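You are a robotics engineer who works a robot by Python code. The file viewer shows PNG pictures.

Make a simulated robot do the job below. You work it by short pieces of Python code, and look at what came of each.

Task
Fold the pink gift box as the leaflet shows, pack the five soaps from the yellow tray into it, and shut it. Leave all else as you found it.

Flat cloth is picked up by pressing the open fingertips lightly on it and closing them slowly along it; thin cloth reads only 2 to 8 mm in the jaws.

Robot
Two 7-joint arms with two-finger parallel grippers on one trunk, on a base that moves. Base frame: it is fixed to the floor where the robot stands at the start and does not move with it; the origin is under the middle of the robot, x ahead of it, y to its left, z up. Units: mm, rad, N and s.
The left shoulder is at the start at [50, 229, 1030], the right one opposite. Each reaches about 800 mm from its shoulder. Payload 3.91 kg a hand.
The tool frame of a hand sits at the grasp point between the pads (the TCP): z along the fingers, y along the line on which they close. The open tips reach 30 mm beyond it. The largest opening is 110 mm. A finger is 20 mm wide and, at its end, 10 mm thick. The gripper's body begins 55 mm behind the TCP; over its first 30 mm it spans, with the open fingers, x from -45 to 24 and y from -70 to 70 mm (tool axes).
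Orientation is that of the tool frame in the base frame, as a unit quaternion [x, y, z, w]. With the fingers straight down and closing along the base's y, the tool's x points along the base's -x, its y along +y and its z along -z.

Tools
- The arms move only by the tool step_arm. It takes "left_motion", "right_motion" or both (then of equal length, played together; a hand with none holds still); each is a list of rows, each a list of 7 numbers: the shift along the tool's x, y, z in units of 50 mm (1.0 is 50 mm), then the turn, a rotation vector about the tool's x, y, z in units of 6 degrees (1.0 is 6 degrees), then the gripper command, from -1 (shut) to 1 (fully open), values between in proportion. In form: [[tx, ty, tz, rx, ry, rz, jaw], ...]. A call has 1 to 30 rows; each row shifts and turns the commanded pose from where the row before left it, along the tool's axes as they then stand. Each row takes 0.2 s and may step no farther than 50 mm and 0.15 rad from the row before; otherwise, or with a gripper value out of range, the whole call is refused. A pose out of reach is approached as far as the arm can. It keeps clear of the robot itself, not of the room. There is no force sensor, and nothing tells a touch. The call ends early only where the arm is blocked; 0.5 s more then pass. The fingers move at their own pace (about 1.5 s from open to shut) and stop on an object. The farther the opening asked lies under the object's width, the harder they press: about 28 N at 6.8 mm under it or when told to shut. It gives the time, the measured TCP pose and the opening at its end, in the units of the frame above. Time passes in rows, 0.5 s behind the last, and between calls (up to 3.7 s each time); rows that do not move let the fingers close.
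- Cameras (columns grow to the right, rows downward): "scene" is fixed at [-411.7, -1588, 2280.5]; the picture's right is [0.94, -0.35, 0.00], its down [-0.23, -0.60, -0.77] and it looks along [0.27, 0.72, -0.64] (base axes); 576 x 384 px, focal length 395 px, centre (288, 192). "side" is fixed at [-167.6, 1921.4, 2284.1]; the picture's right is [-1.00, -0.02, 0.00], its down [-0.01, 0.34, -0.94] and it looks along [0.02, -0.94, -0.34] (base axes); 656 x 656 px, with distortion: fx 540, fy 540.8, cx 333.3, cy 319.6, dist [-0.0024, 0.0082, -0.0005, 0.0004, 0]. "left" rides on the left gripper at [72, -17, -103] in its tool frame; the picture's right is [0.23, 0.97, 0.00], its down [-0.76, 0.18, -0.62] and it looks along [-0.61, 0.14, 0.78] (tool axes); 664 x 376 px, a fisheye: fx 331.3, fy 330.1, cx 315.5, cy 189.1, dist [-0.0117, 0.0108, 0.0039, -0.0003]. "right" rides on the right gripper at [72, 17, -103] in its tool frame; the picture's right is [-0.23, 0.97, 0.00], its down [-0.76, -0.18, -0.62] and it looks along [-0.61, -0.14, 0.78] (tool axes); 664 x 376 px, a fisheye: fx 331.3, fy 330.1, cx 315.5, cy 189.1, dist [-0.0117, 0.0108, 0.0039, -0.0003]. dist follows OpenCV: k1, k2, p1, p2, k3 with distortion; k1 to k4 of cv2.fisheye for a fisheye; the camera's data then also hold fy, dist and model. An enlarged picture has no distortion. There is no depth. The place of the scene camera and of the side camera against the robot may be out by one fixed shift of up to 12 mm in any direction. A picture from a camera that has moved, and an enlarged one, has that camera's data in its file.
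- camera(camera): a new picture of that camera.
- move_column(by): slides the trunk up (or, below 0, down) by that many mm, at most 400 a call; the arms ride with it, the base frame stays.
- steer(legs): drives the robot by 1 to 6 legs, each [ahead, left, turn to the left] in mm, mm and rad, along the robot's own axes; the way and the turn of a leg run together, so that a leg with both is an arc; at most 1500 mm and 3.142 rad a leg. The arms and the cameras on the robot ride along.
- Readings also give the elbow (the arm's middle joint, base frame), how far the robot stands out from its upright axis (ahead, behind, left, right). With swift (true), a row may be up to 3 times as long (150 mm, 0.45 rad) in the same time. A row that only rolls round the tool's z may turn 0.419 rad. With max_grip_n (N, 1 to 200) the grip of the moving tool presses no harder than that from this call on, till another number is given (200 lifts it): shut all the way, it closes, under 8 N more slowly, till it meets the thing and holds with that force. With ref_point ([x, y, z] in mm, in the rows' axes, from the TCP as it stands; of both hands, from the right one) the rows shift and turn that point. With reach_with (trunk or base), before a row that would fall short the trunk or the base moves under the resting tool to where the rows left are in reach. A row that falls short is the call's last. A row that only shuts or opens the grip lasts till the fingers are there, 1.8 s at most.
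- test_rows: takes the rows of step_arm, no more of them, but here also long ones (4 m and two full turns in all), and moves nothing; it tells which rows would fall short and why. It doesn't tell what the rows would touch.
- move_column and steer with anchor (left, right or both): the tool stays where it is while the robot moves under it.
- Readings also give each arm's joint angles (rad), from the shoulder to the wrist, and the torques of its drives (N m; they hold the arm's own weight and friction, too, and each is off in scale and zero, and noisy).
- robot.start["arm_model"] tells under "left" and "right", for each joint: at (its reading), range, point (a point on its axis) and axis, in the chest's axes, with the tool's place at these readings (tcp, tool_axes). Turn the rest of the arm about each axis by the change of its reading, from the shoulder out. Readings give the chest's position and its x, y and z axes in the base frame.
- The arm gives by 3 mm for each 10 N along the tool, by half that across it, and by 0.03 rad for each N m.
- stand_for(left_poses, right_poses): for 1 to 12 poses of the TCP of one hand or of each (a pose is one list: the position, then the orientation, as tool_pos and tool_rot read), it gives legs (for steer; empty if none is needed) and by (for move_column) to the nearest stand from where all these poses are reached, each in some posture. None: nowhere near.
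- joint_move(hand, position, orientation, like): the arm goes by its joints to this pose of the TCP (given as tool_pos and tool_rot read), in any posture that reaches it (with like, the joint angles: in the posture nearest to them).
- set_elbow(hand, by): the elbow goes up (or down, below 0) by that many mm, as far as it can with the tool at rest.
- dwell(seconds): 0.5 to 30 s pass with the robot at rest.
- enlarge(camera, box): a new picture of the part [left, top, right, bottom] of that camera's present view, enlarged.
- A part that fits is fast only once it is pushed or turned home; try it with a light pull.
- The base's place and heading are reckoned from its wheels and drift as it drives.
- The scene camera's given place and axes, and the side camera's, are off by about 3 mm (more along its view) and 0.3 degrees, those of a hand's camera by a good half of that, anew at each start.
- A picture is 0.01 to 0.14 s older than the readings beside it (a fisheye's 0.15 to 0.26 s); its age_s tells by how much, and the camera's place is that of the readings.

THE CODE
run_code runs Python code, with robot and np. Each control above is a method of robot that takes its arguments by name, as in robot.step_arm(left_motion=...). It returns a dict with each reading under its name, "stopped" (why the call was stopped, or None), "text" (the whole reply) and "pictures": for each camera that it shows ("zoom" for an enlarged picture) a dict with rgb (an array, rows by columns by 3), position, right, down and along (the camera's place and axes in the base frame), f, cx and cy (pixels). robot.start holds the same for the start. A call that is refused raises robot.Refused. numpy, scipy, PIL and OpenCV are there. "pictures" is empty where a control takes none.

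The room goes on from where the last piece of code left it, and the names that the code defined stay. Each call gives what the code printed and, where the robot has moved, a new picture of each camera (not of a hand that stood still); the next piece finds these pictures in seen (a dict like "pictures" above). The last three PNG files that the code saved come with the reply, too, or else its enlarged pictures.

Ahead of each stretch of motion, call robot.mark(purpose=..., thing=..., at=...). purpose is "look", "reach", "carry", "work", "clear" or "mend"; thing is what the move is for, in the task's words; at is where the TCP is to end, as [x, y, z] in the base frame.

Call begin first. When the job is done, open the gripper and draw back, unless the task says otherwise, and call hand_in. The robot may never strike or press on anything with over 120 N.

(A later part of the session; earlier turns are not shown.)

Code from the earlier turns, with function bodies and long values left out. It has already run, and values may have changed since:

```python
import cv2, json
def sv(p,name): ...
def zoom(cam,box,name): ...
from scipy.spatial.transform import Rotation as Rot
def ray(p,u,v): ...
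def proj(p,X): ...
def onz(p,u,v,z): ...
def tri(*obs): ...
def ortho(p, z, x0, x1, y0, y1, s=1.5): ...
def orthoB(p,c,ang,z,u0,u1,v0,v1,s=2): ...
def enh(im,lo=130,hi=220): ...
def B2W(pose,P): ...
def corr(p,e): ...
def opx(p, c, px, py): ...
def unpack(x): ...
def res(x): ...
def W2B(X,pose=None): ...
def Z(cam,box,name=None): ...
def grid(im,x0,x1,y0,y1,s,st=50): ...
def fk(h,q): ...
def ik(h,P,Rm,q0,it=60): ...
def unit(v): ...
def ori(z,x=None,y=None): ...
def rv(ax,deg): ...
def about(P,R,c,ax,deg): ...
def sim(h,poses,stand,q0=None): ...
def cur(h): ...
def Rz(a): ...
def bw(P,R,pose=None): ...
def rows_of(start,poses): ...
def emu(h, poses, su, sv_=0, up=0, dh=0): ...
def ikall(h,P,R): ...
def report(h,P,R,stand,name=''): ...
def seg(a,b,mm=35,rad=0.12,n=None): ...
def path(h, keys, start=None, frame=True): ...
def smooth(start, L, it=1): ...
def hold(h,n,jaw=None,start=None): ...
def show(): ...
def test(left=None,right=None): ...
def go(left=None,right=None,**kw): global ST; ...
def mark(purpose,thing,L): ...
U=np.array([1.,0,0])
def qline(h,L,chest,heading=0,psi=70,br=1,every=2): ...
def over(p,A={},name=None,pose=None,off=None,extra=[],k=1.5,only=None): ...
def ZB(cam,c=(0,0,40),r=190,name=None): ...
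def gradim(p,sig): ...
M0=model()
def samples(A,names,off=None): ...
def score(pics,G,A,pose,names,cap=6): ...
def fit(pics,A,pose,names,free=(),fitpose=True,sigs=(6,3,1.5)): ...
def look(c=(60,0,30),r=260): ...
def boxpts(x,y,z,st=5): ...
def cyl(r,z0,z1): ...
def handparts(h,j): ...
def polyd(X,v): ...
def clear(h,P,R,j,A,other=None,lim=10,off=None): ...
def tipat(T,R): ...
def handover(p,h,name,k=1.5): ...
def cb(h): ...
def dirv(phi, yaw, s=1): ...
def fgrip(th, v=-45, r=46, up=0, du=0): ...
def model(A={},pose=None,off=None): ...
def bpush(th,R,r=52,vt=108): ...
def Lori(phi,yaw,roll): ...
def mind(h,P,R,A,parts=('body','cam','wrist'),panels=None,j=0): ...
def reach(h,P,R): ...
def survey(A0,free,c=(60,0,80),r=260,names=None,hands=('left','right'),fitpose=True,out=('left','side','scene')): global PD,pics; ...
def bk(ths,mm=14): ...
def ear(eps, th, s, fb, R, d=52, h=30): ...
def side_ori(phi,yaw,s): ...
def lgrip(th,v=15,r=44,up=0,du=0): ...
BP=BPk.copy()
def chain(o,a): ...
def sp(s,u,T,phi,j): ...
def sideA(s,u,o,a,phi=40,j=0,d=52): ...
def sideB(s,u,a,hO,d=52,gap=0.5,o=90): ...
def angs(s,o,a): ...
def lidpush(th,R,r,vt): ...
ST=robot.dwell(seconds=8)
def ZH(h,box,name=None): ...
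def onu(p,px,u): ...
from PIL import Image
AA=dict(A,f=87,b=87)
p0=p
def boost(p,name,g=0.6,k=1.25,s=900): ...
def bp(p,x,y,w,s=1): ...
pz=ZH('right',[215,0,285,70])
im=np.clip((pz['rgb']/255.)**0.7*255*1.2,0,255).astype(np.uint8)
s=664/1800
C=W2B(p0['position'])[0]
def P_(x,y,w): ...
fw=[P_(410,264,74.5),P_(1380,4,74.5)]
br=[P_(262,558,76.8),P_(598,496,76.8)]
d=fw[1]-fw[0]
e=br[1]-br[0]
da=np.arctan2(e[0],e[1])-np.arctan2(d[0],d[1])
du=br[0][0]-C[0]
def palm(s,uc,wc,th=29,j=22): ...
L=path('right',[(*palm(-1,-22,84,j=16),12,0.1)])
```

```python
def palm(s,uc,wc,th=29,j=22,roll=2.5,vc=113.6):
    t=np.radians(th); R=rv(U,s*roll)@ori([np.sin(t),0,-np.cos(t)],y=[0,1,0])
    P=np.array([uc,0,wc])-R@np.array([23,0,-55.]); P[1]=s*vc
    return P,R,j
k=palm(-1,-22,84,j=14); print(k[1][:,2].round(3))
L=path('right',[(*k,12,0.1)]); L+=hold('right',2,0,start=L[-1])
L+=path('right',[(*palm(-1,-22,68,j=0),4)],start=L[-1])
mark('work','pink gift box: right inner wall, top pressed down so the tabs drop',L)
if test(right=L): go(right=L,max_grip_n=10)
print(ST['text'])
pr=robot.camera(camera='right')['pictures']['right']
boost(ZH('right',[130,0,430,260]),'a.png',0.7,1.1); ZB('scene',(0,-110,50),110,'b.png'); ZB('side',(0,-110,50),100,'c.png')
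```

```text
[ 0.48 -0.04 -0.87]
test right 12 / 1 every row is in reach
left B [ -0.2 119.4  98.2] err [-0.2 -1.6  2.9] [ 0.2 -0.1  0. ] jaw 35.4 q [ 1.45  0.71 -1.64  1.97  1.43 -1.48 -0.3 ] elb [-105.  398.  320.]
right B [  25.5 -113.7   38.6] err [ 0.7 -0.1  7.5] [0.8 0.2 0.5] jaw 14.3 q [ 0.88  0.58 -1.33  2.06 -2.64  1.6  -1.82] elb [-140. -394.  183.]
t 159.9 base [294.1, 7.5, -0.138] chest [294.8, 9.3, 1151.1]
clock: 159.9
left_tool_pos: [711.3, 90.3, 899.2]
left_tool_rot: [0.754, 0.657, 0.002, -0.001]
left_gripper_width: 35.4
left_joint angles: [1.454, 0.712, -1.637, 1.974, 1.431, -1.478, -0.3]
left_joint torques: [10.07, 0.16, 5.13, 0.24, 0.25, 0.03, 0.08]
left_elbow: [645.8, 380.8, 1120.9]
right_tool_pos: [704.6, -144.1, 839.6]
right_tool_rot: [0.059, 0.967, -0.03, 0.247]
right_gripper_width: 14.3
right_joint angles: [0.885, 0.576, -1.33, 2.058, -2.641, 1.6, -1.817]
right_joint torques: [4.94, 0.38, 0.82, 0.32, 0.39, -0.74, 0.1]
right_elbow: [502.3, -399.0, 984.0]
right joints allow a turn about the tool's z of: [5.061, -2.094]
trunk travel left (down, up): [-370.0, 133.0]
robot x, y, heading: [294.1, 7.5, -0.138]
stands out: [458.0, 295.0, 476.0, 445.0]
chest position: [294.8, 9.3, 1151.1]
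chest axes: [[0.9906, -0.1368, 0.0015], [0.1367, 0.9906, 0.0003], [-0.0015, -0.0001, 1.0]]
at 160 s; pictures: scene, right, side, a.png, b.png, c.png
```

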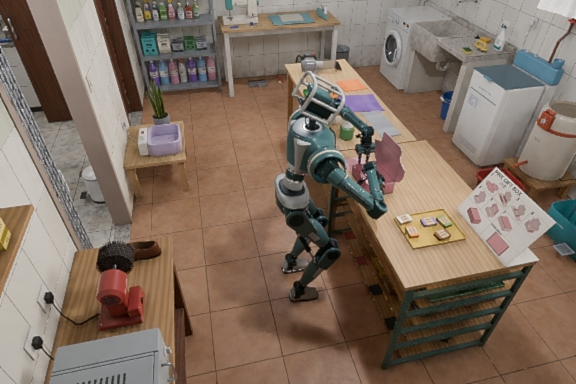

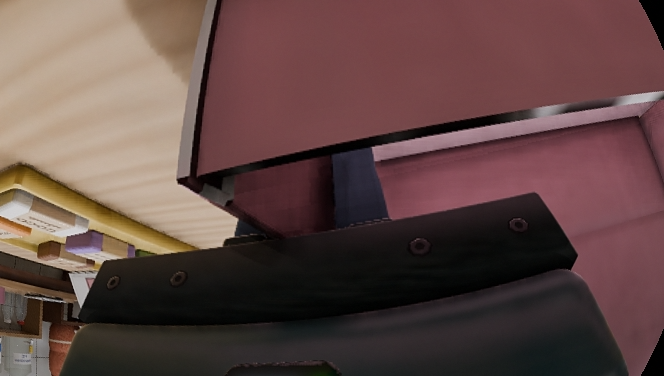

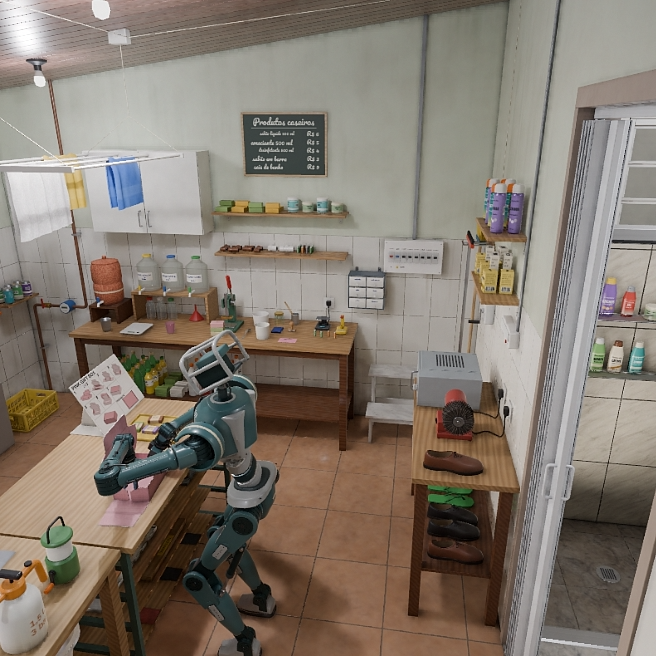

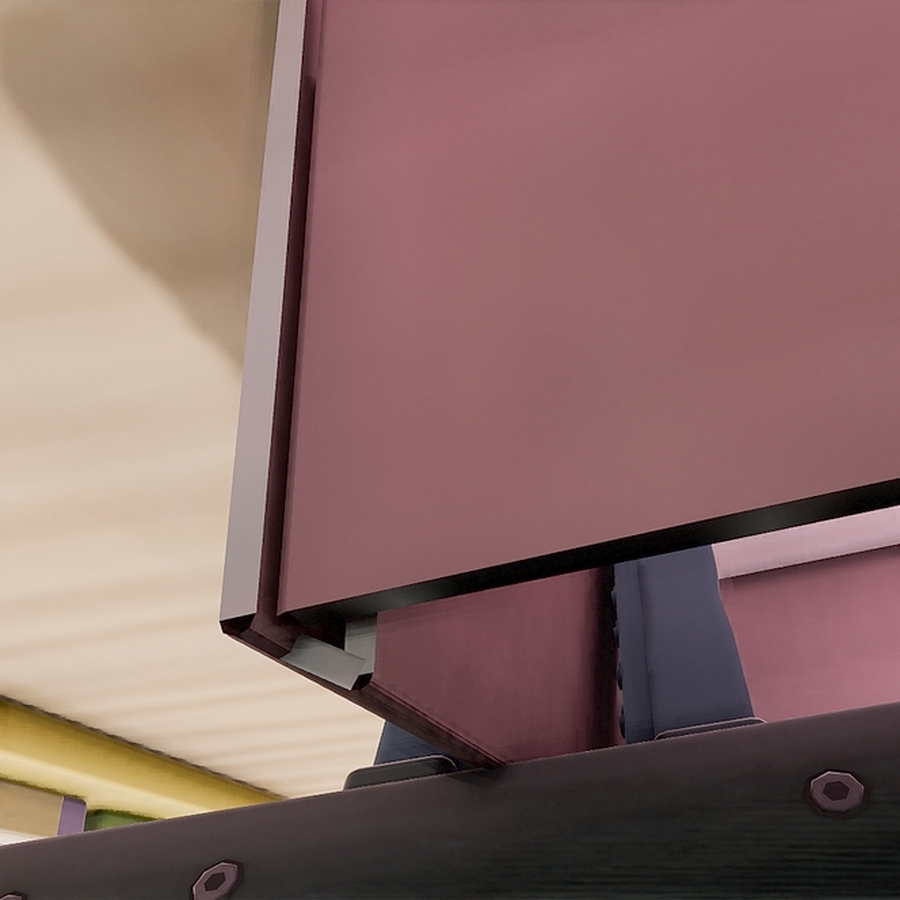

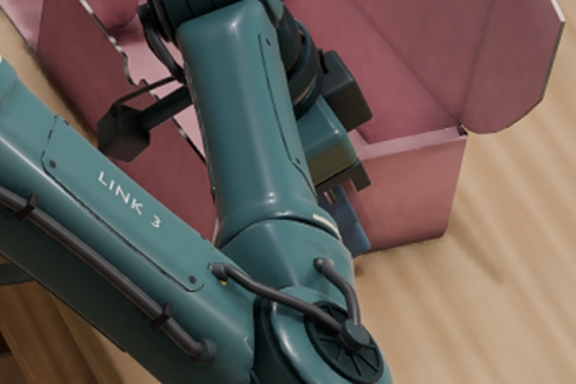

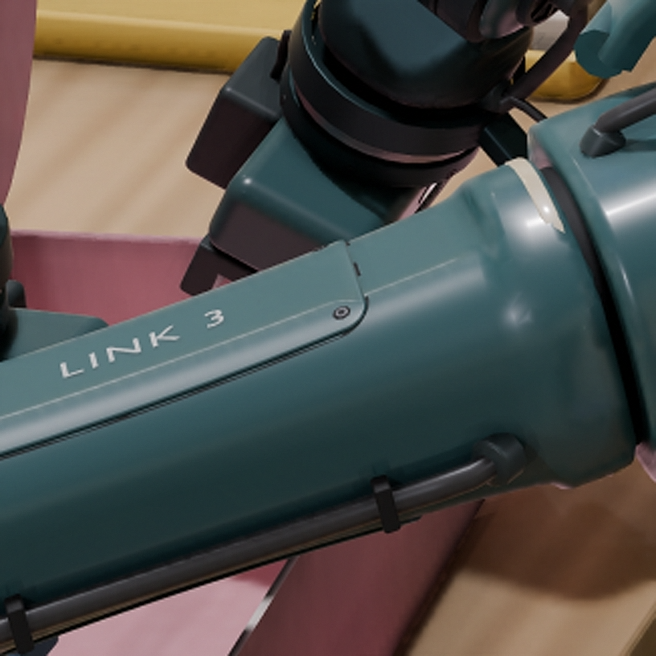

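```python
pz=ZH('right',[130,0,430,260]); s=pz['rgb'].shape[1]/900; print(pz['rgb'].shape, W2B(pz['position'])[0].round(1))
def onU(p,x,y,u,s=1):
    o,d=ray(p,(x+.5)*s-.5,(y+.5)*s-.5); o=W2B(o)[0]; d=Rz(-BP[2])@d; return (o+d*(u-o[0])/d[0]).round(1)
for n,(x,y,u) in dict(outTopO=(221,622,-78.2),outTopI=(256,615,-78.2),outLowO=(277,0,-78.2),brO=(283,660,-74),brI=(352,688,-74),inTopI=(374,680,-73.7),inLowI=(377,613,-73.5),fwL=(280,613,-79.2),fwR=(899,479,-79.2)).items(): print(n,onU(pz,x,y,u,s))
P,R=cur('right')
for x,y in ((500,768),(300,795),(700,737)):
    o,d=ray(pz,x*s,y*s); o=R.T@(o-P); d=R.T@d
    print([ (o+d*(xx-o[0])/d[0]).round(1) for xx in (18,21,24)])
boost(ZH('right',[205,140,345,250]),'a.png',0.6,1.2,1100)
```

```text
(664, 664, 3) [-87.5 -96.1  94.8]
outTopO [ -78.2 -102.7   89.6]
outTopI [ -78.2 -102.1   89.6]
outLowO [ -78.2 -102.8   74.6]
brO [ -74.  -104.1   88.4]
brI [ -74.  -102.6   89.2]
inTopI [ -73.7 -102.3   89. ]
inLowI [ -73.5 -102.4   87.4]
fwL [ -79.2 -101.1   90.2]
fwR [-79.2 -93.4  89.8]
[array([ 18. ,  -2.7, -51.8]), array([ 21. ,  -1.6, -54.7]), array([ 24. ,  -0.5, -57.6])]
[array([ 18. , -23.7, -51. ]), array([ 21. , -21.4, -54. ]), array([ 24. , -19.2, -56.9])]
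[array([ 18. ,  16.5, -52. ]), array([ 21. ,  16.5, -54.9]), array([ 24. ,  16.5, -57.8])]
at 160 s; pictures: a.png
```

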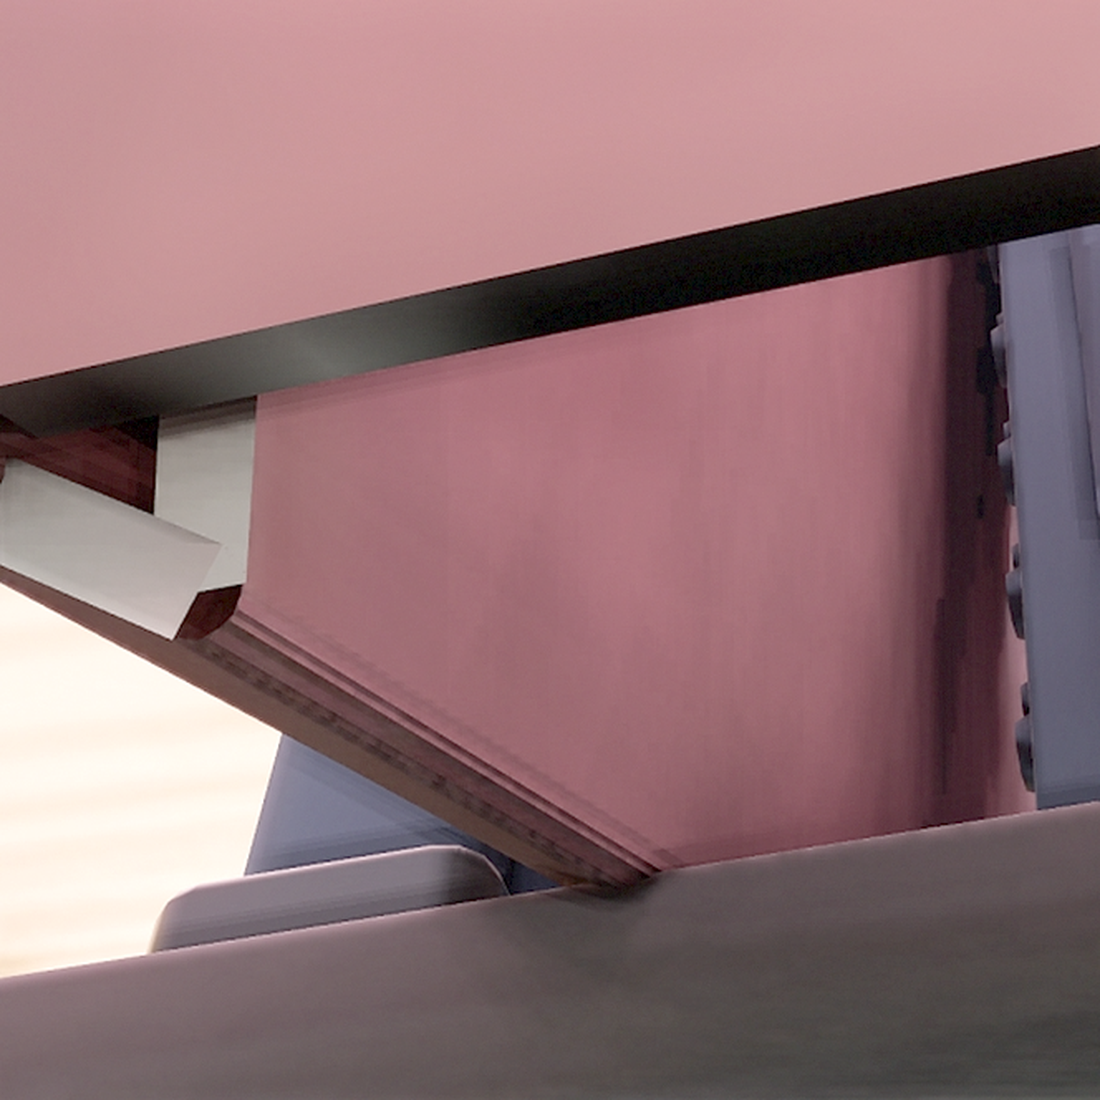

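```python
pics=look((40,0,80),240); PD={'scene':pics[0],'side':pics[1]}
for h in ('left','right'): PD[h]=robot.camera(camera=h)['pictures'][h]
def pose_from(du,dv,dth):
    X=B2W(BP,[du,dv,0])[0]; return np.array([X[0],X[1],BP[2]+np.radians(dth),BP[3]])
A2=dict(AA,oR=90,mR=55,iR=122)
for th0 in (6,8):
    A1,q1=fit(pics+[PD['left']],A2,pose_from(16,0,th0),list(M0),free=['f','b'],sigs=(4,3,1.5))
over(PD['left'],A1,'a.png',pose=q1,k=1.7); over(PD['right'],A1,'b.png',pose=q1,k=1.7); over(PD['scene'],A1,'c.png',pose=q1,k=1.7)
```

```text
{'f': 90.5, 'b': 87.4, 'ebL': 85.2, 'efL': 84.4, 'ebR': 90.0, 'efR': 90.0, 'oR': 90.0, 'mR': 55.0, 'iR': 122.0} pose in box frame [16.4  2.7  0. ] 4.71
{'f': 89.1, 'b': 87.9, 'ebL': 85.2, 'efL': 84.4, 'ebR': 90.0, 'efR': 90.0, 'oR': 90.0, 'mR': 55.0, 'iR': 122.0} pose in box frame [17.8  2.6  0. ] 4.88
at 160 s; pictures: a.png, b.png, c.png
```

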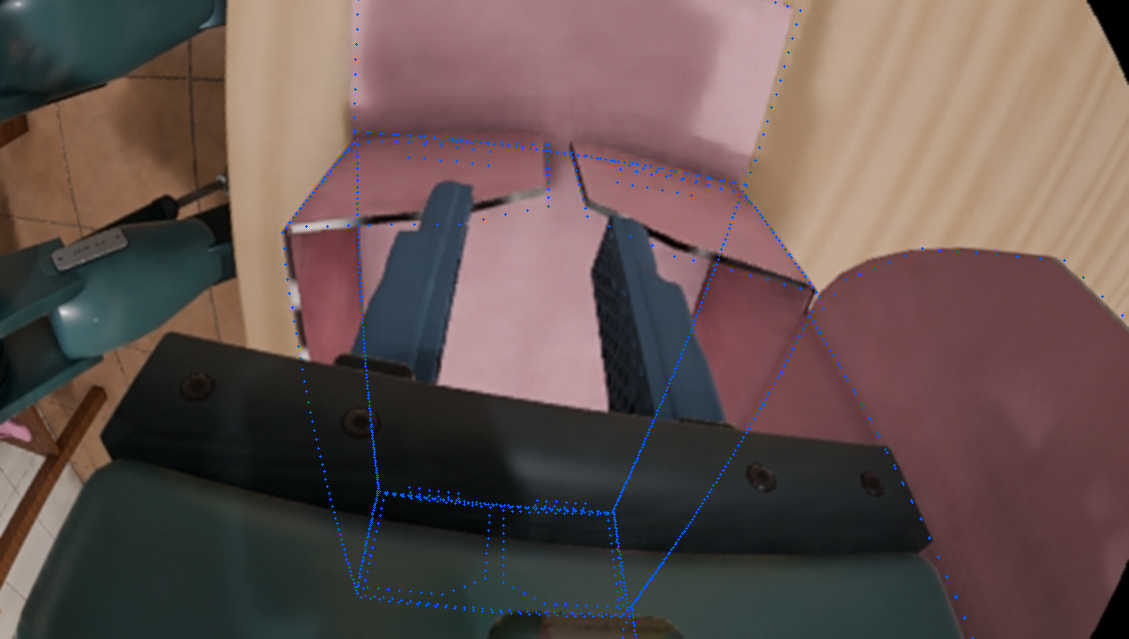

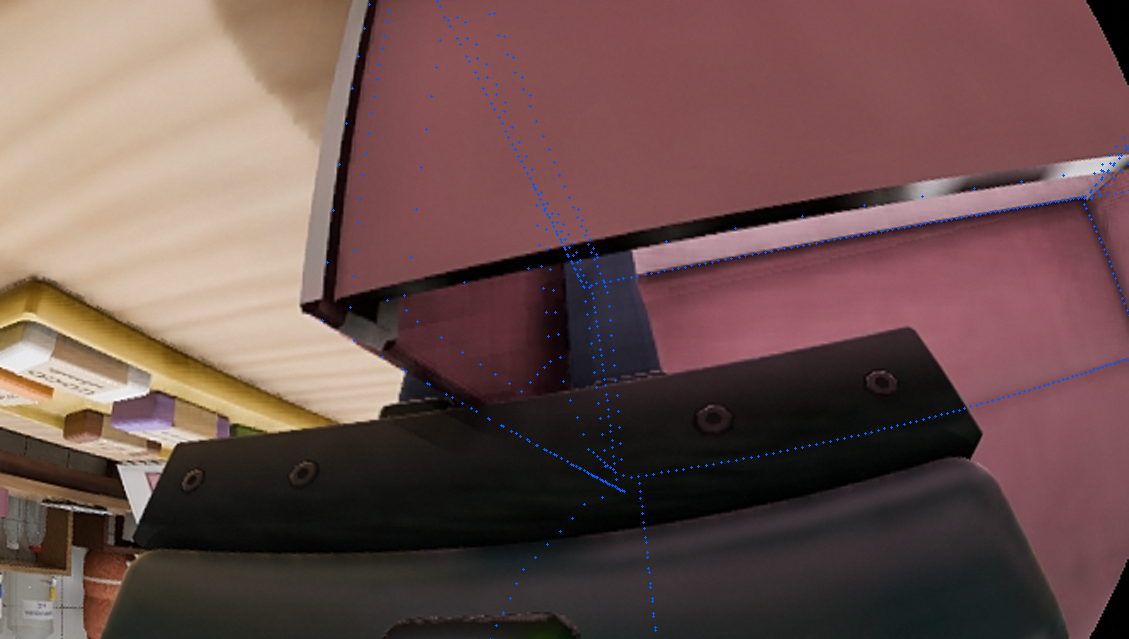

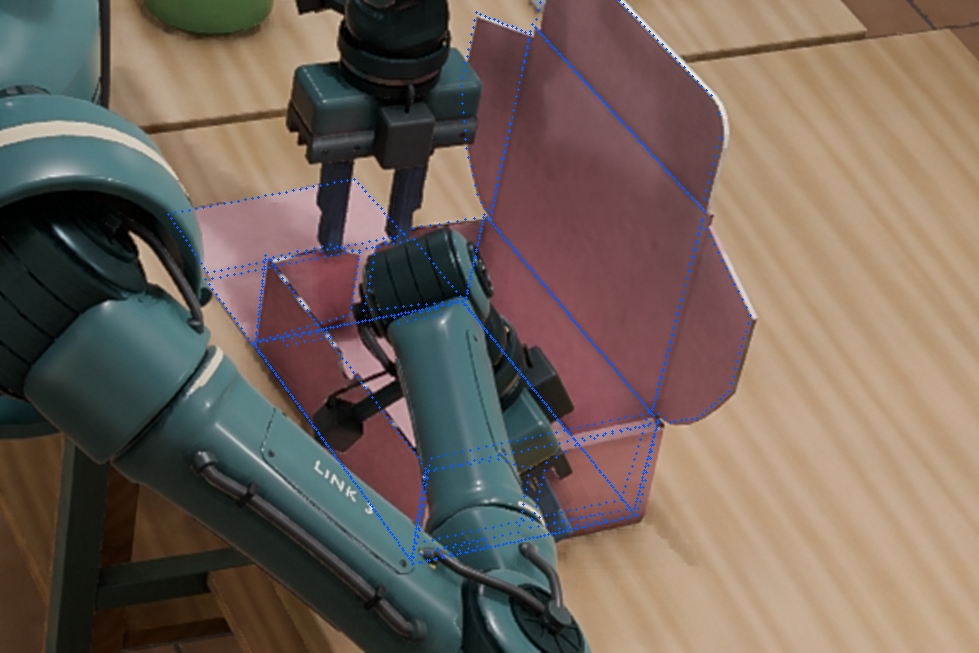

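```python
BPold=BP.copy(); BP=np.array(q1); print(BP)
show()
P,R=cur('right'); Pb=W2B(P)[0]; Rb=Rz(-BP[2])@R
print('contact',(Pb+Rb@[23,0,-55]).round(1),'tip',(Pb+Rb@[0,0,30]).round(1),Rb.round(3))
# check with the right camera: front wall top edge and outer wall corner
def onW(p,x,y,w,s=1):
    o,d=ray(p,(x+.5)*s-.5,(y+.5)*s-.5); o=W2B(o)[0]; d=Rz(-BP[2])@d; return (o+d*(w-o[2])/d[2]).round(1)
s=664/900
for w in (73,74.4): print(w,[onW(pz,x,y,w,s) for x,y in ((280,613),(899,479))],[onW(pz,x,y,w+1,s) for x,y in ((221,622),(256,615))],[onW(pz,x,y,w+4.5,s) for x,y in ((366,684),(497,766))])
```

```text
[713.06 -27.87  -0.05 801.  ]
left B [ -8.  117.9  98.2] err [-0.3 -1.6  2.9] [ 0.2 -0.1  0. ] jaw 35.4 q [ 1.45  0.71 -1.64  1.97  1.43 -1.48 -0.3 ] elb [-89. 405. 320.]
right B [  -2.3 -116.5   38.6] err [ 0.7 -0.1  7.5] [0.9 0.2 0.5] jaw 14.3 q [ 0.88  0.58 -1.33  2.06 -2.64  1.6  -1.82] elb [-191. -382.  183.]
t 159.9 base [294.1, 7.5, -0.138] chest [294.8, 9.3, 1151.1]
contact [ -48.7 -111.9   75.7] tip [  12.  -118.4   12.3] [[-0.88  0.08  0.48]
 [ 0.05  1.   -0.06]
 [-0.48 -0.03 -0.88]]
73 [array([ -76.2, -116.5,   73. ]), array([-76.3, -81. ,  73. ])] [array([ -78.3, -118.8,   74. ]), array([ -78.3, -116.6,   74. ])] [array([ -73.7, -112.1,   77.5]), array([ -51.5, -112.3,   77.5])]
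74.4 [array([ -78.6, -114.7,   74.4]), array([-78.7, -81.6,  74.4])] [array([ -80.7, -116.9,   75.4]), array([ -80.6, -114.7,   75.4])] [array([ -76.9, -110.2,   78.9]), array([ -56.5, -110.4,   78.9])]
at 160 s; pictures: none, as the robot has not moved
```

```python
L=path('right',[(*palm(-1,-49,76.5,j=0,vc=114.1),4,0.04)]); L+=hold('right',2,0,start=L[-1]); print(len(L))
if test(right=L): go(right=L,max_grip_n=16)
boost(ZH('right',[150,100,400,260]),'a.png',0.7,1.1)
```

```text
5
test right 5 / 1 every row is in reach
left B [ -7.7 118.   98.1] err [ 0.  -1.5  2.8] [0.2 0.1 0. ] jaw 35.8 q [ 1.45  0.71 -1.64  1.98  1.43 -1.48 -0.3 ] elb [-89. 405. 320.]
right B [  -0.7 -112.9   39.5] err [ 1.5  1.2 -0.1] [1.2 0.2 0.4] jaw 9.4 q [ 0.9   0.6  -1.34  2.07 -2.62  1.55 -1.88] elb [-190. -391.  185.]
t 161.0 base [294.1, 7.5, -0.136] chest [293.5, 9.3, 1149.6]
at 161 s; pictures: scene, right, side, a.png
```

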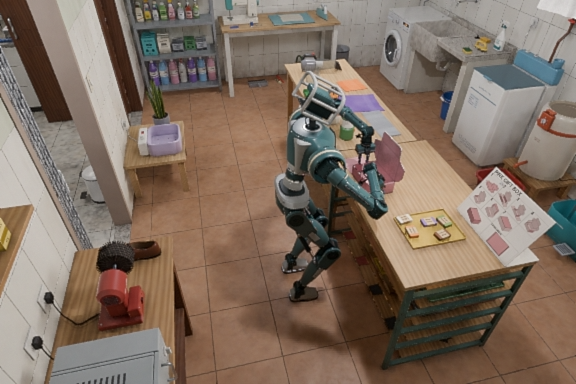

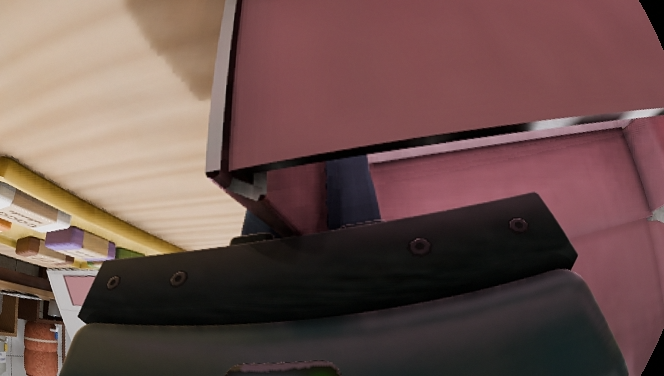

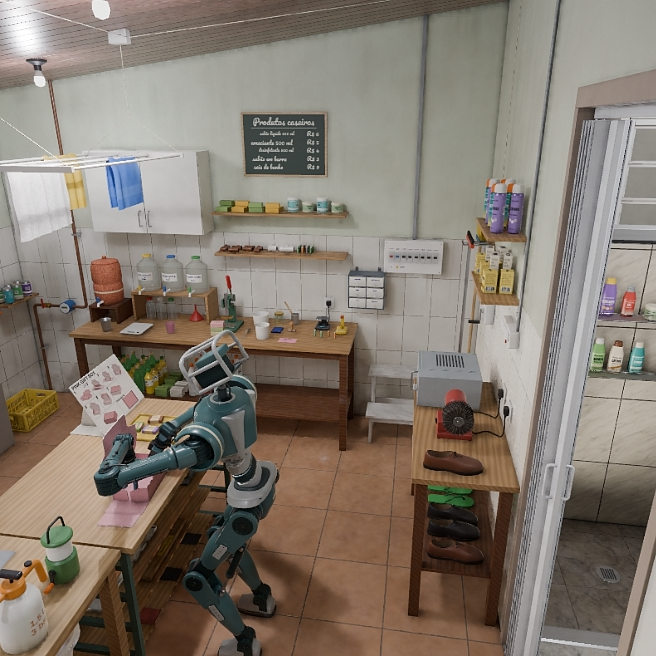

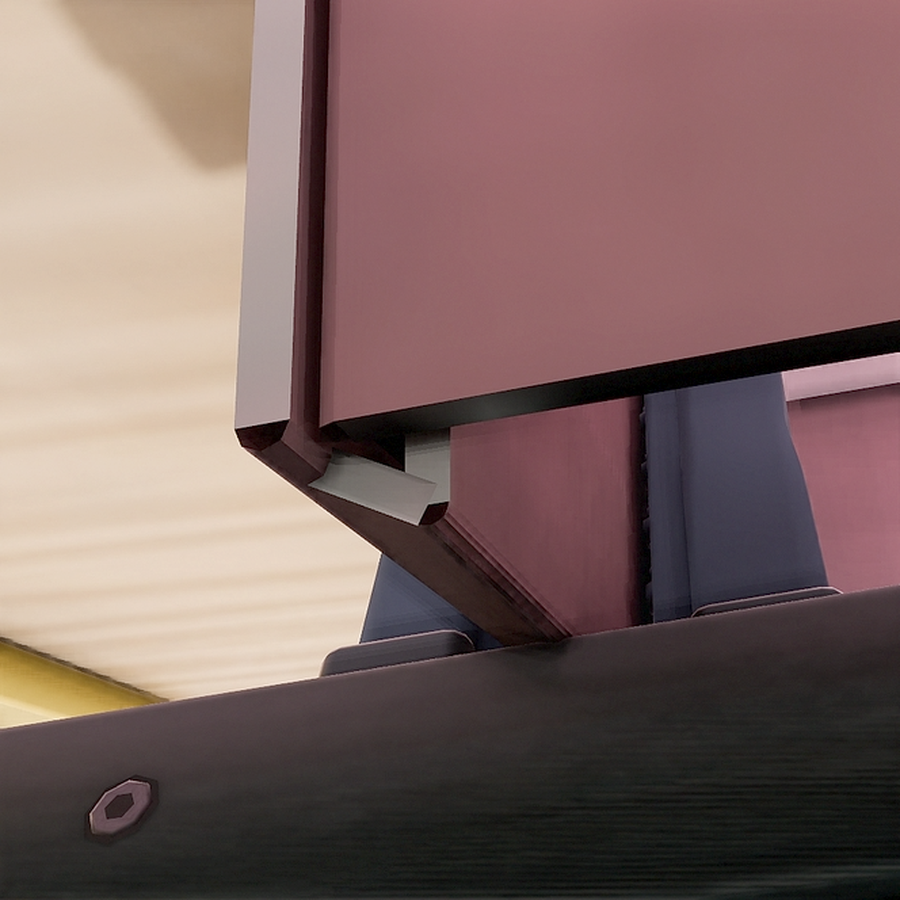

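```python
L=path('right',[(*palm(-1,-49,62,j=0,vc=114.1),4)]); L+=hold('right',1,start=L[-1])
go(right=L,max_grip_n=8)
print(ST['text'][:300]); print([k for k in ST.keys()][16:])
boost(ZH('right',[150,100,400,260]),'a.png',0.7,1.1)
```

```text
left B [ -8.  118.   98.2] err [-0.3 -1.5  2.9] [ 0.3 -0.2 -0.1] jaw 35.4 q [ 1.45  0.71 -1.64  1.97  1.43 -1.48 -0.3 ] elb [-89. 405. 320.]
right B [  -1.4 -113.2   37.3] err [ 0.8  0.9 12.2] [1.  0.5 0.4] jaw 10.4 q [ 0.9   0.6  -1.35  2.06 -2.62  1.54 -1.88] elb [-190. -389.  184.]
t 162.4 base [294.1, 7.5, -0.138] chest [293.2, 10.4, 1150.5]
clock: 162.4
left_tool_pos: [711.3, 90.4, 899.2]
left_tool_rot: [0.755, 0.656, 0.003, -0.001]
left_gripper_width: 35.4
left_joint angles: [1.452, 0.712, -1.637, 1.974, 1.429, -1.478, -0.3]
left_joint torques: [10.26, 0.04, 5.39, 0.63, 0.38, 0.03, 0.06]
left_elbow: [645.8, 380.8, 1120.9]
right_tool_p
['trunk travel left (down, up)', 'robot x, y, heading', 'stands out', 'chest position', 'chest axes', 'pictures']
at 162 s; pictures: scene, right, side, a.png
```

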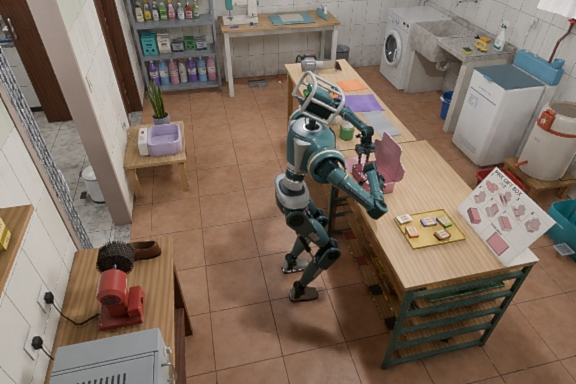

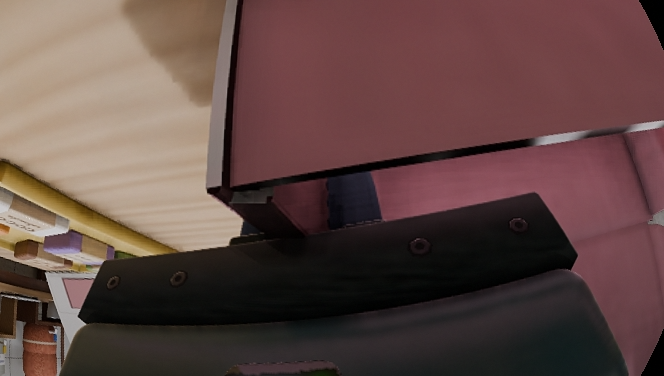

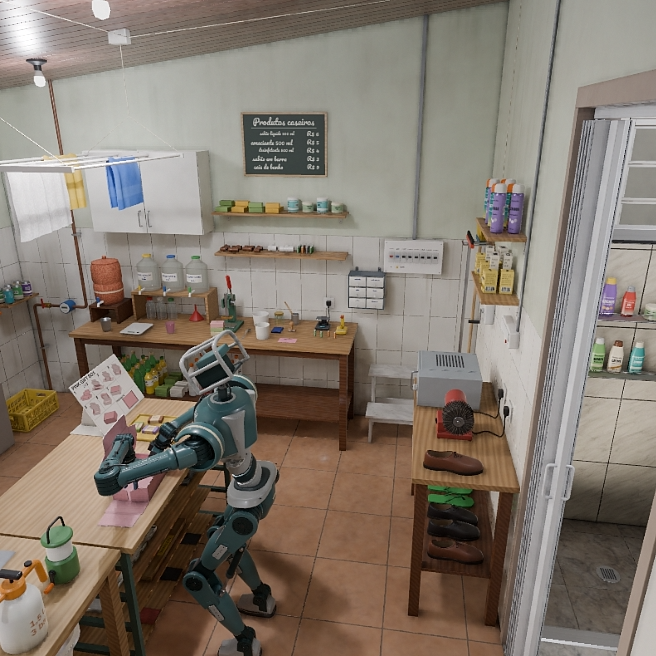

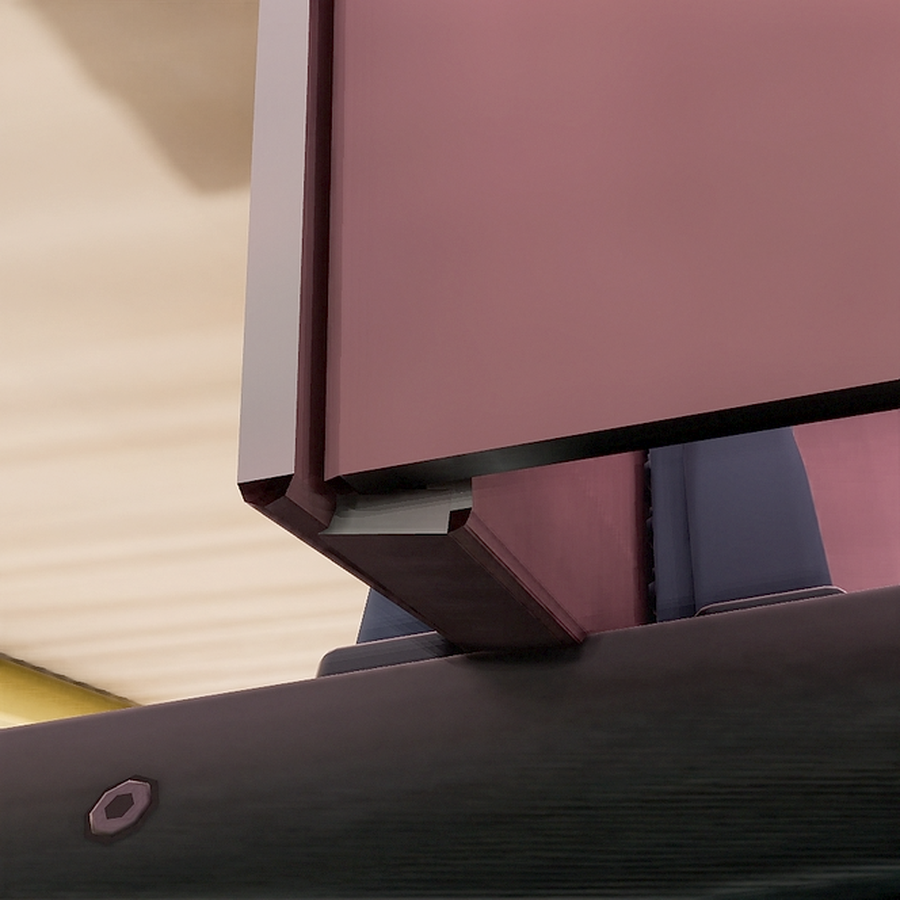

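```python
L=path('right',[(*palm(-1,-49,55.5,j=0,vc=114.1),3.3)]); L+=hold('right',1,start=L[-1])
go(right=L)
print(ST['text'])
boost(ZH('right',[150,100,400,260]),'a.png',0.7,1.1)
```

```text
left B [ -9.  118.2  97.9] err [-1.3 -1.3  2.6] [ 0.2 -0.2 -0.1] jaw 35.8 q [ 1.45  0.71 -1.64  1.97  1.43 -1.48 -0.3 ] elb [-89. 405. 320.]
right B [  -1.6 -113.6   35.9] err [ 0.6  0.5 17.3] [1.  0.8 0.5] jaw 10.4 q [ 0.9   0.6  -1.35  2.05 -2.61  1.53 -1.89] elb [-190. -389.  184.]
t 163.1 base [294.1, 7.5, -0.138] chest [293.2, 8.9, 1150.0]
clock: 163.1
left_tool_pos: [710.3, 90.6, 898.9]
left_tool_rot: [0.755, 0.656, 0.003, 0.0]
left_gripper_width: 35.8
left_joint angles: [1.452, 0.712, -1.637, 1.974, 1.428, -1.477, -0.3]
left_joint torques: [9.47, 0.24, 4.91, 0.57, 0.56, 0.08, 0.06]
left_elbow: [645.8, 380.8, 1120.9]
right_tool_pos: [705.5, -141.2, 836.9]
right_tool_rot: [0.018, 0.97, -0.018, 0.243]
right_gripper_width: 10.4
right_joint angles: [0.895, 0.597, -1.346, 2.053, -2.613, 1.532, -1.89]
right_joint torques: [-1.41, 0.04, -4.84, -2.56, 1.35, -0.51, -0.01]
right_elbow: [502.6, -406.3, 984.8]
right joints allow a turn about the tool's z of: [5.061, -2.094]
trunk travel left (down, up): [-370.0, 133.0]
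robot x, y, heading: [294.1, 7.5, -0.138]
stands out: [457.0, 295.0, 476.0, 450.0]
chest position: [293.2, 8.9, 1150.0]
chest axes: [[0.9906, -0.1368, 0.0026], [0.1368, 0.9906, 0.0002], [-0.0026, 0.0002, 1.0]]
at 163 s; pictures: scene, side, a.png
```

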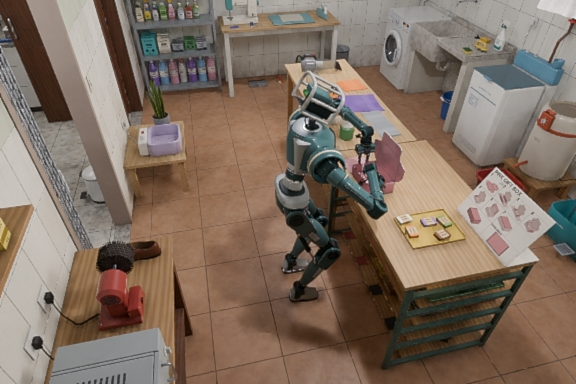

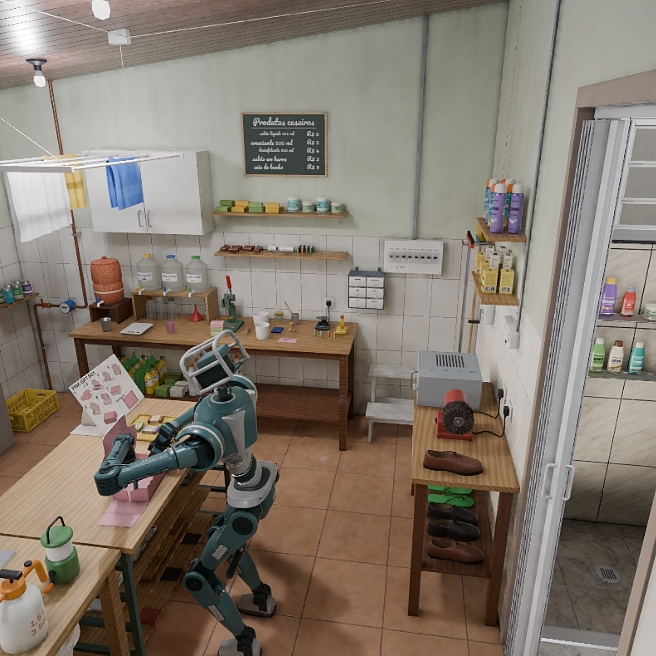

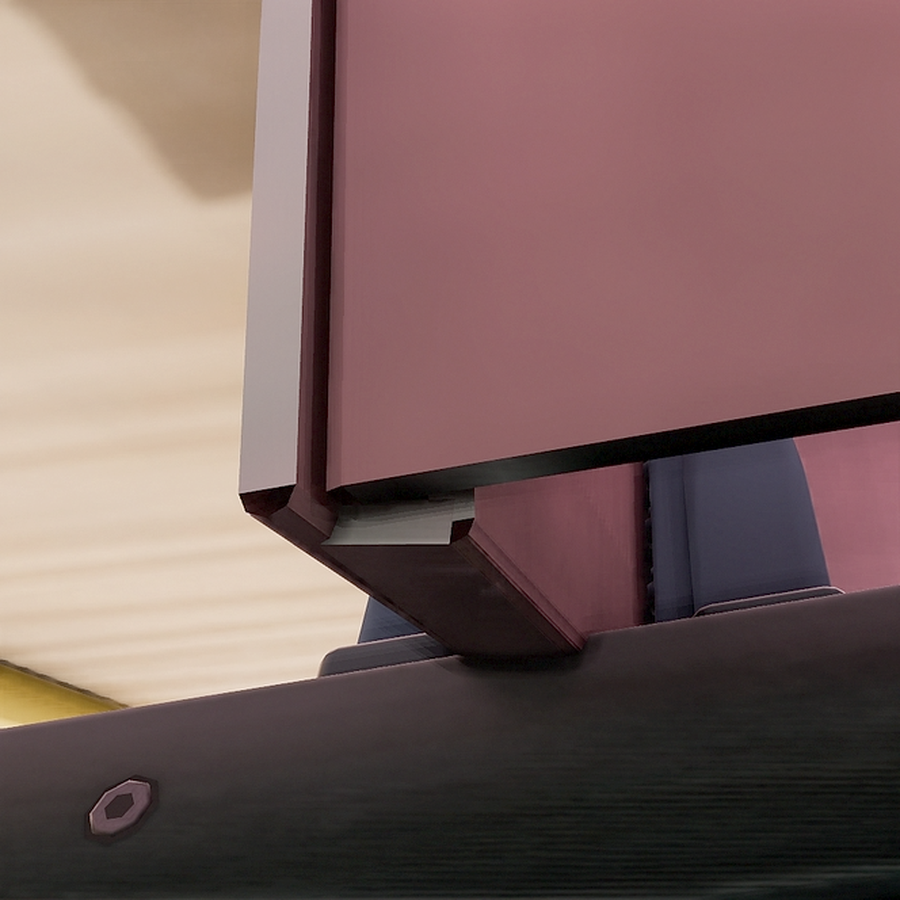

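```python
L=path('right',[(*palm(-1,-49,61,j=0,vc=114.1),6)]); L+=hold('right',1,start=L[-1])
go(right=L,max_grip_n=200)
boost(ZH('right',[150,100,400,260]),'a.png',0.7,1.1,700)
go(right=hold('right',2,20))
boost(ZH('right',[150,100,400,260]),'b.png',0.7,1.1,700)
L=path('right',[(*palm(-1,-49,82,j=20,vc=114.1,roll=0),7)])
mark('clear','pink gift box: right side wall, checked unloaded',L)
go(right=L)
boost(ZH('right',[150,50,400,260]),'c.png',0.7,1.1,700)
```

```text
left B [ -8.9 118.2  97.9] err [-1.2 -1.3  2.6] [ 0.3 -0.2 -0.1] jaw 35.8 q [ 1.45  0.71 -1.64  1.97  1.43 -1.48 -0.3 ] elb [-89. 405. 320.]
right B [  -1.7 -113.5   35.8] err [ 0.5  0.6 11.7] [1.4 1.  0.4] jaw 9.7 q [ 0.9   0.6  -1.34  2.05 -2.61  1.53 -1.88] elb [-190. -389.  184.]
t 163.9 base [294.1, 7.5, -0.138] chest [292.7, 9.6, 1149.2]
left B [ -8.9 118.3  97.9] err [-1.2 -1.2  2.6] [ 0.3 -0.2 -0.1] jaw 35.8 q [ 1.45  0.71 -1.64  1.97  1.43 -1.48 -0.3 ] elb [-89. 405. 320.]
right B [  -1.6 -113.8   35.8] err [ 0.7  0.3 11.7] [0.7 0.9 0.4] jaw 20.2 q [ 0.9   0.6  -1.35  2.05 -2.61  1.54 -1.89] elb [-190. -392.  187.]
t 164.7 base [294.1, 7.5, -0.138] chest [292.8, 9.8, 1149.3]
left B [ -7.3 119.3  97.9] err [ 0.4 -0.2  2.6] [ 0.3 -0.  -0.1] jaw 35.9 q [ 1.45  0.71 -1.64  1.98  1.43 -1.48 -0.3 ] elb [-89. 405. 320.]
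right B [  -2.8 -113.    45.2] err [-0.6  1.1  0.2] [-0.3 -0.1 -0.1] jaw 20.2 q [ 0.9   0.61 -1.34  2.09 -2.61  1.54 -1.86] elb [-192. -396.  189.]
t 165.9 base [294.1, 7.5, -0.138] chest [294.0, 9.1, 1149.9]
at 166 s; pictures: scene, right, side, a.png, b.png, c.png
```

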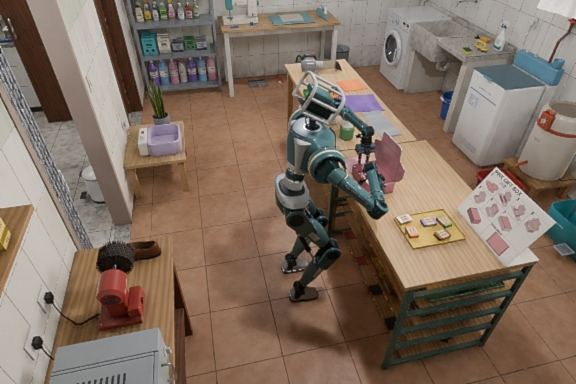

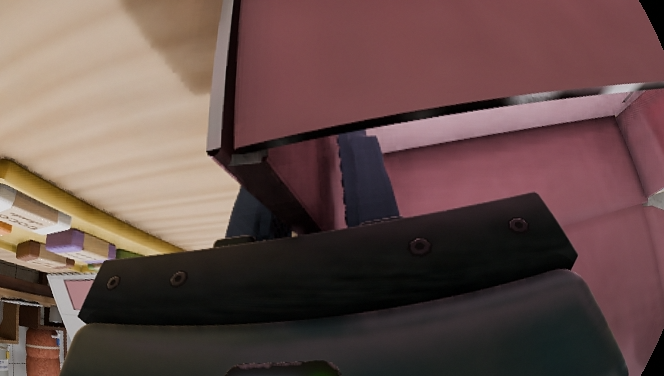

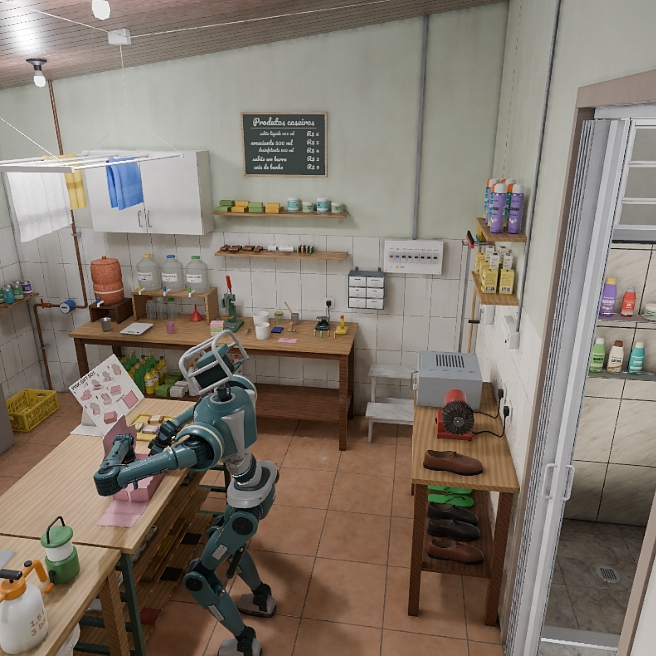

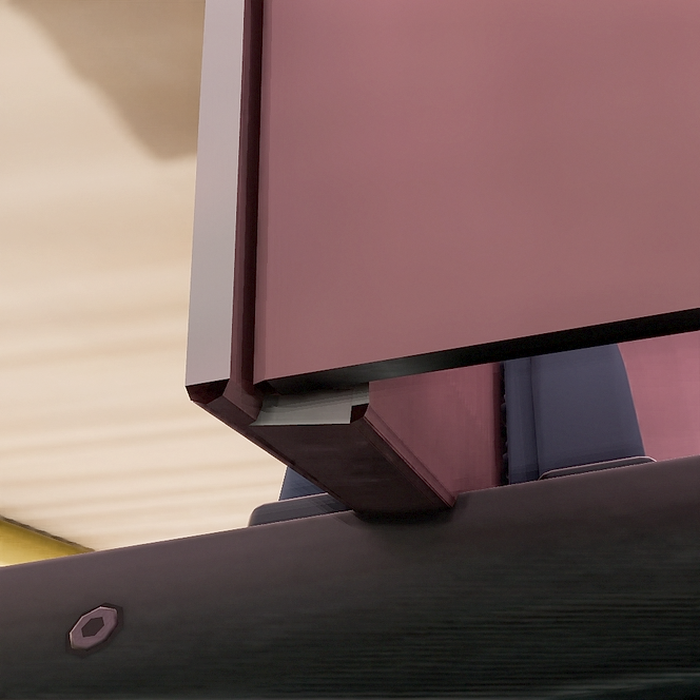

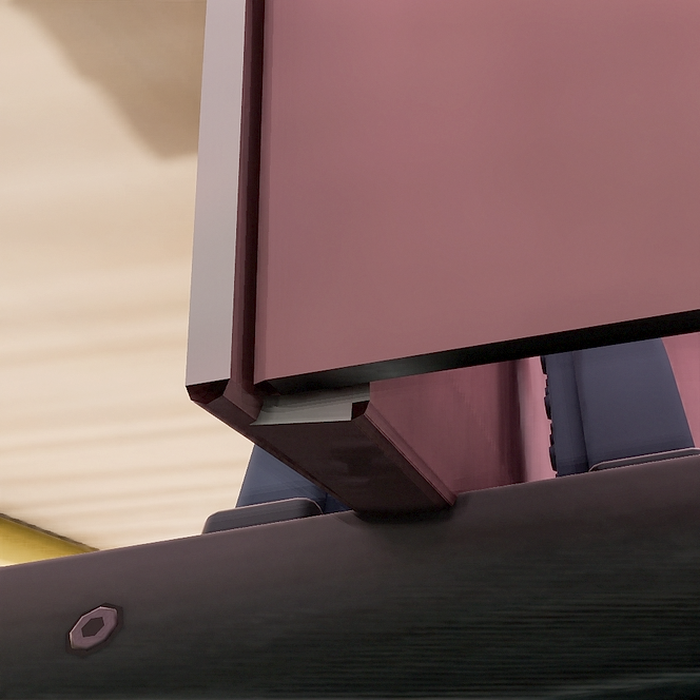

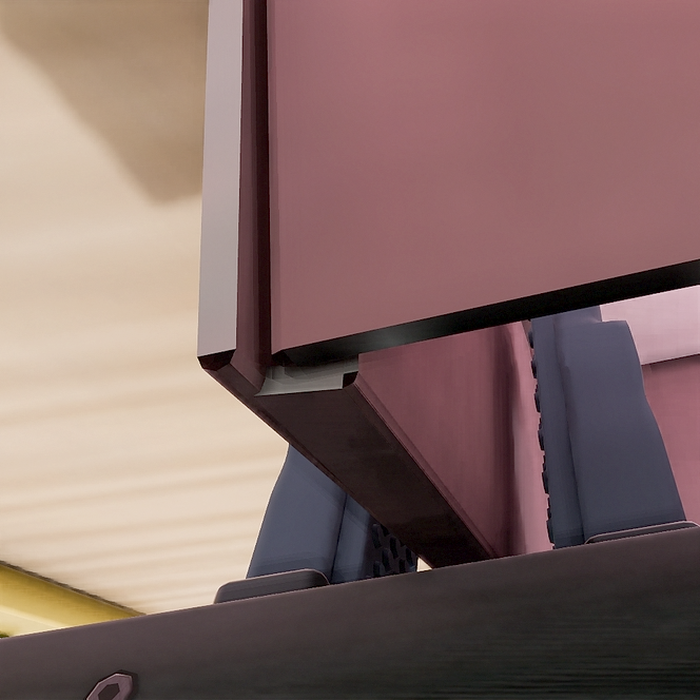

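```python
LAN=W2B([810,485,801])[0]; print('lantern',LAN.round())
def lanclear(P,R):
    return min(np.linalg.norm((P-R[:,2]*d)[:2]-LAN[:2])-52-r for d,r in ((0,20),(85,62),(140,40),(170,55),(200,55),(225,55)))
Pl,Rl,jl=cb('left')
RscL=side_ori(44,6,1)
Rmid=Rot.from_matrix(Rl); Rmid=(Rot.from_rotvec(0.5*Rot.from_matrix(RscL@Rl.T).as_rotvec())*Rmid).as_matrix()
l0=hold('left',2)+path('left',[(Pl+[0,-10,0.5],Rl,36,5),(Pl+[0,-8,22],Rl,36,12)])
l1=path('left',[(tipat([-28,190,108],Rmid),Rmid,10,30,0.14),(tipat([-42,275,70],RscL),RscL,0,30,0.14),(tipat([-45,290,30],RscL),RscL,0,25),(tipat([-45,285,13],RscL),RscL,0,12)],start=l0[-1]); l1=smooth(l0[-1],l1,1)
LL=l0+l1
Pr,Rr,_=palm(-1,-49,82,j=0,vc=114.0,roll=0)
def tilt(deg,up=0):
    P,R=about(Pr,Rr,[0,-118.4,0],U,deg); return P+[0,0,up],R,0
RL=path('right',[(*tilt(0),5)]); RL+=hold('right',len(LL)-8,start=RL[-1]); RL+=path('right',[(*tilt(7,1),5,0.03)],start=RL[-1])
print(len(LL),len(RL))
for i,(P,R,j) in enumerate(LL):
    Pb,Rb=W2B(P)[0],Rz(-BP[2])@R; r=RL[min(i,len(RL)-1)]; a=np.degrees(Rot.from_matrix(Rz(-BP[2])@r[1]@Rr.T).magnitude())
    print(i,Pb.round(),round(a,1),round(lanclear(Pb,Rb)),clear('left',Pb,Rb,j,dict(A1,f=85,b=85,roll=a,up=118*np.radians(a)),lim=8))
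test(left=LL,right=RL)
```

```text
lantern [ 70. 517.   0.]
25 23
0 [ -8. 119.  95.] 0.0 291 f+/ebL -0, f-/efL -1
1 [ -8. 119.  95.] 0.0 291 f+/ebL -0, f-/efL -1
2 [ -8. 116.  95.] 0.0 295 f+/ebL -0, f-/efL -1
3 [ -8. 113.  96.] 0.0 298 f+/ebL -0, f-/efL -1
4 [ -8. 109.  96.] 0.0 301 f+/ebL 1, f-/efL -1
5 [ -8. 110. 107.] 0.0 300 f+/ebL 7, f-/efL 2
6 [ -8. 111. 117.] 0.0 299 
7 [-10. 124. 120.] 0.0 281 
8 [-12. 137. 122.] 0.0 255 
9 [-15. 150. 125.] 0.0 229 
10 [-17. 163. 128.] 0.0 203 
11 [-19. 176. 130.] 0.0 177 
12 [-21. 189. 133.] 0.0 151 
13 [-24. 202. 133.] 0.0 126 
14 [-27. 216. 129.] 0.0 103 
15 [-30. 229. 122.] 0.0 81 
16 [-33. 243. 116.] 0.0 62 
17 [-35. 256. 110.] 0.0 48 
18 [-38. 269. 104.] 1.4 38 
19 [-41. 283.  97.] 2.8 35 
20 [-44. 295.  87.] 4.2 37 
21 [-46. 304.  71.] 5.6 35 
22 [-47. 309.  54.] 7.0 35 
23 [-47. 309.  42.] 7.0 35 
24 [-47. 306.  34.] 7.0 36 f+/table 5
test left 25 / 1 every row is in reach
test right 23 / 1 every row is in reach
at 166 s; pictures: scene, side
```

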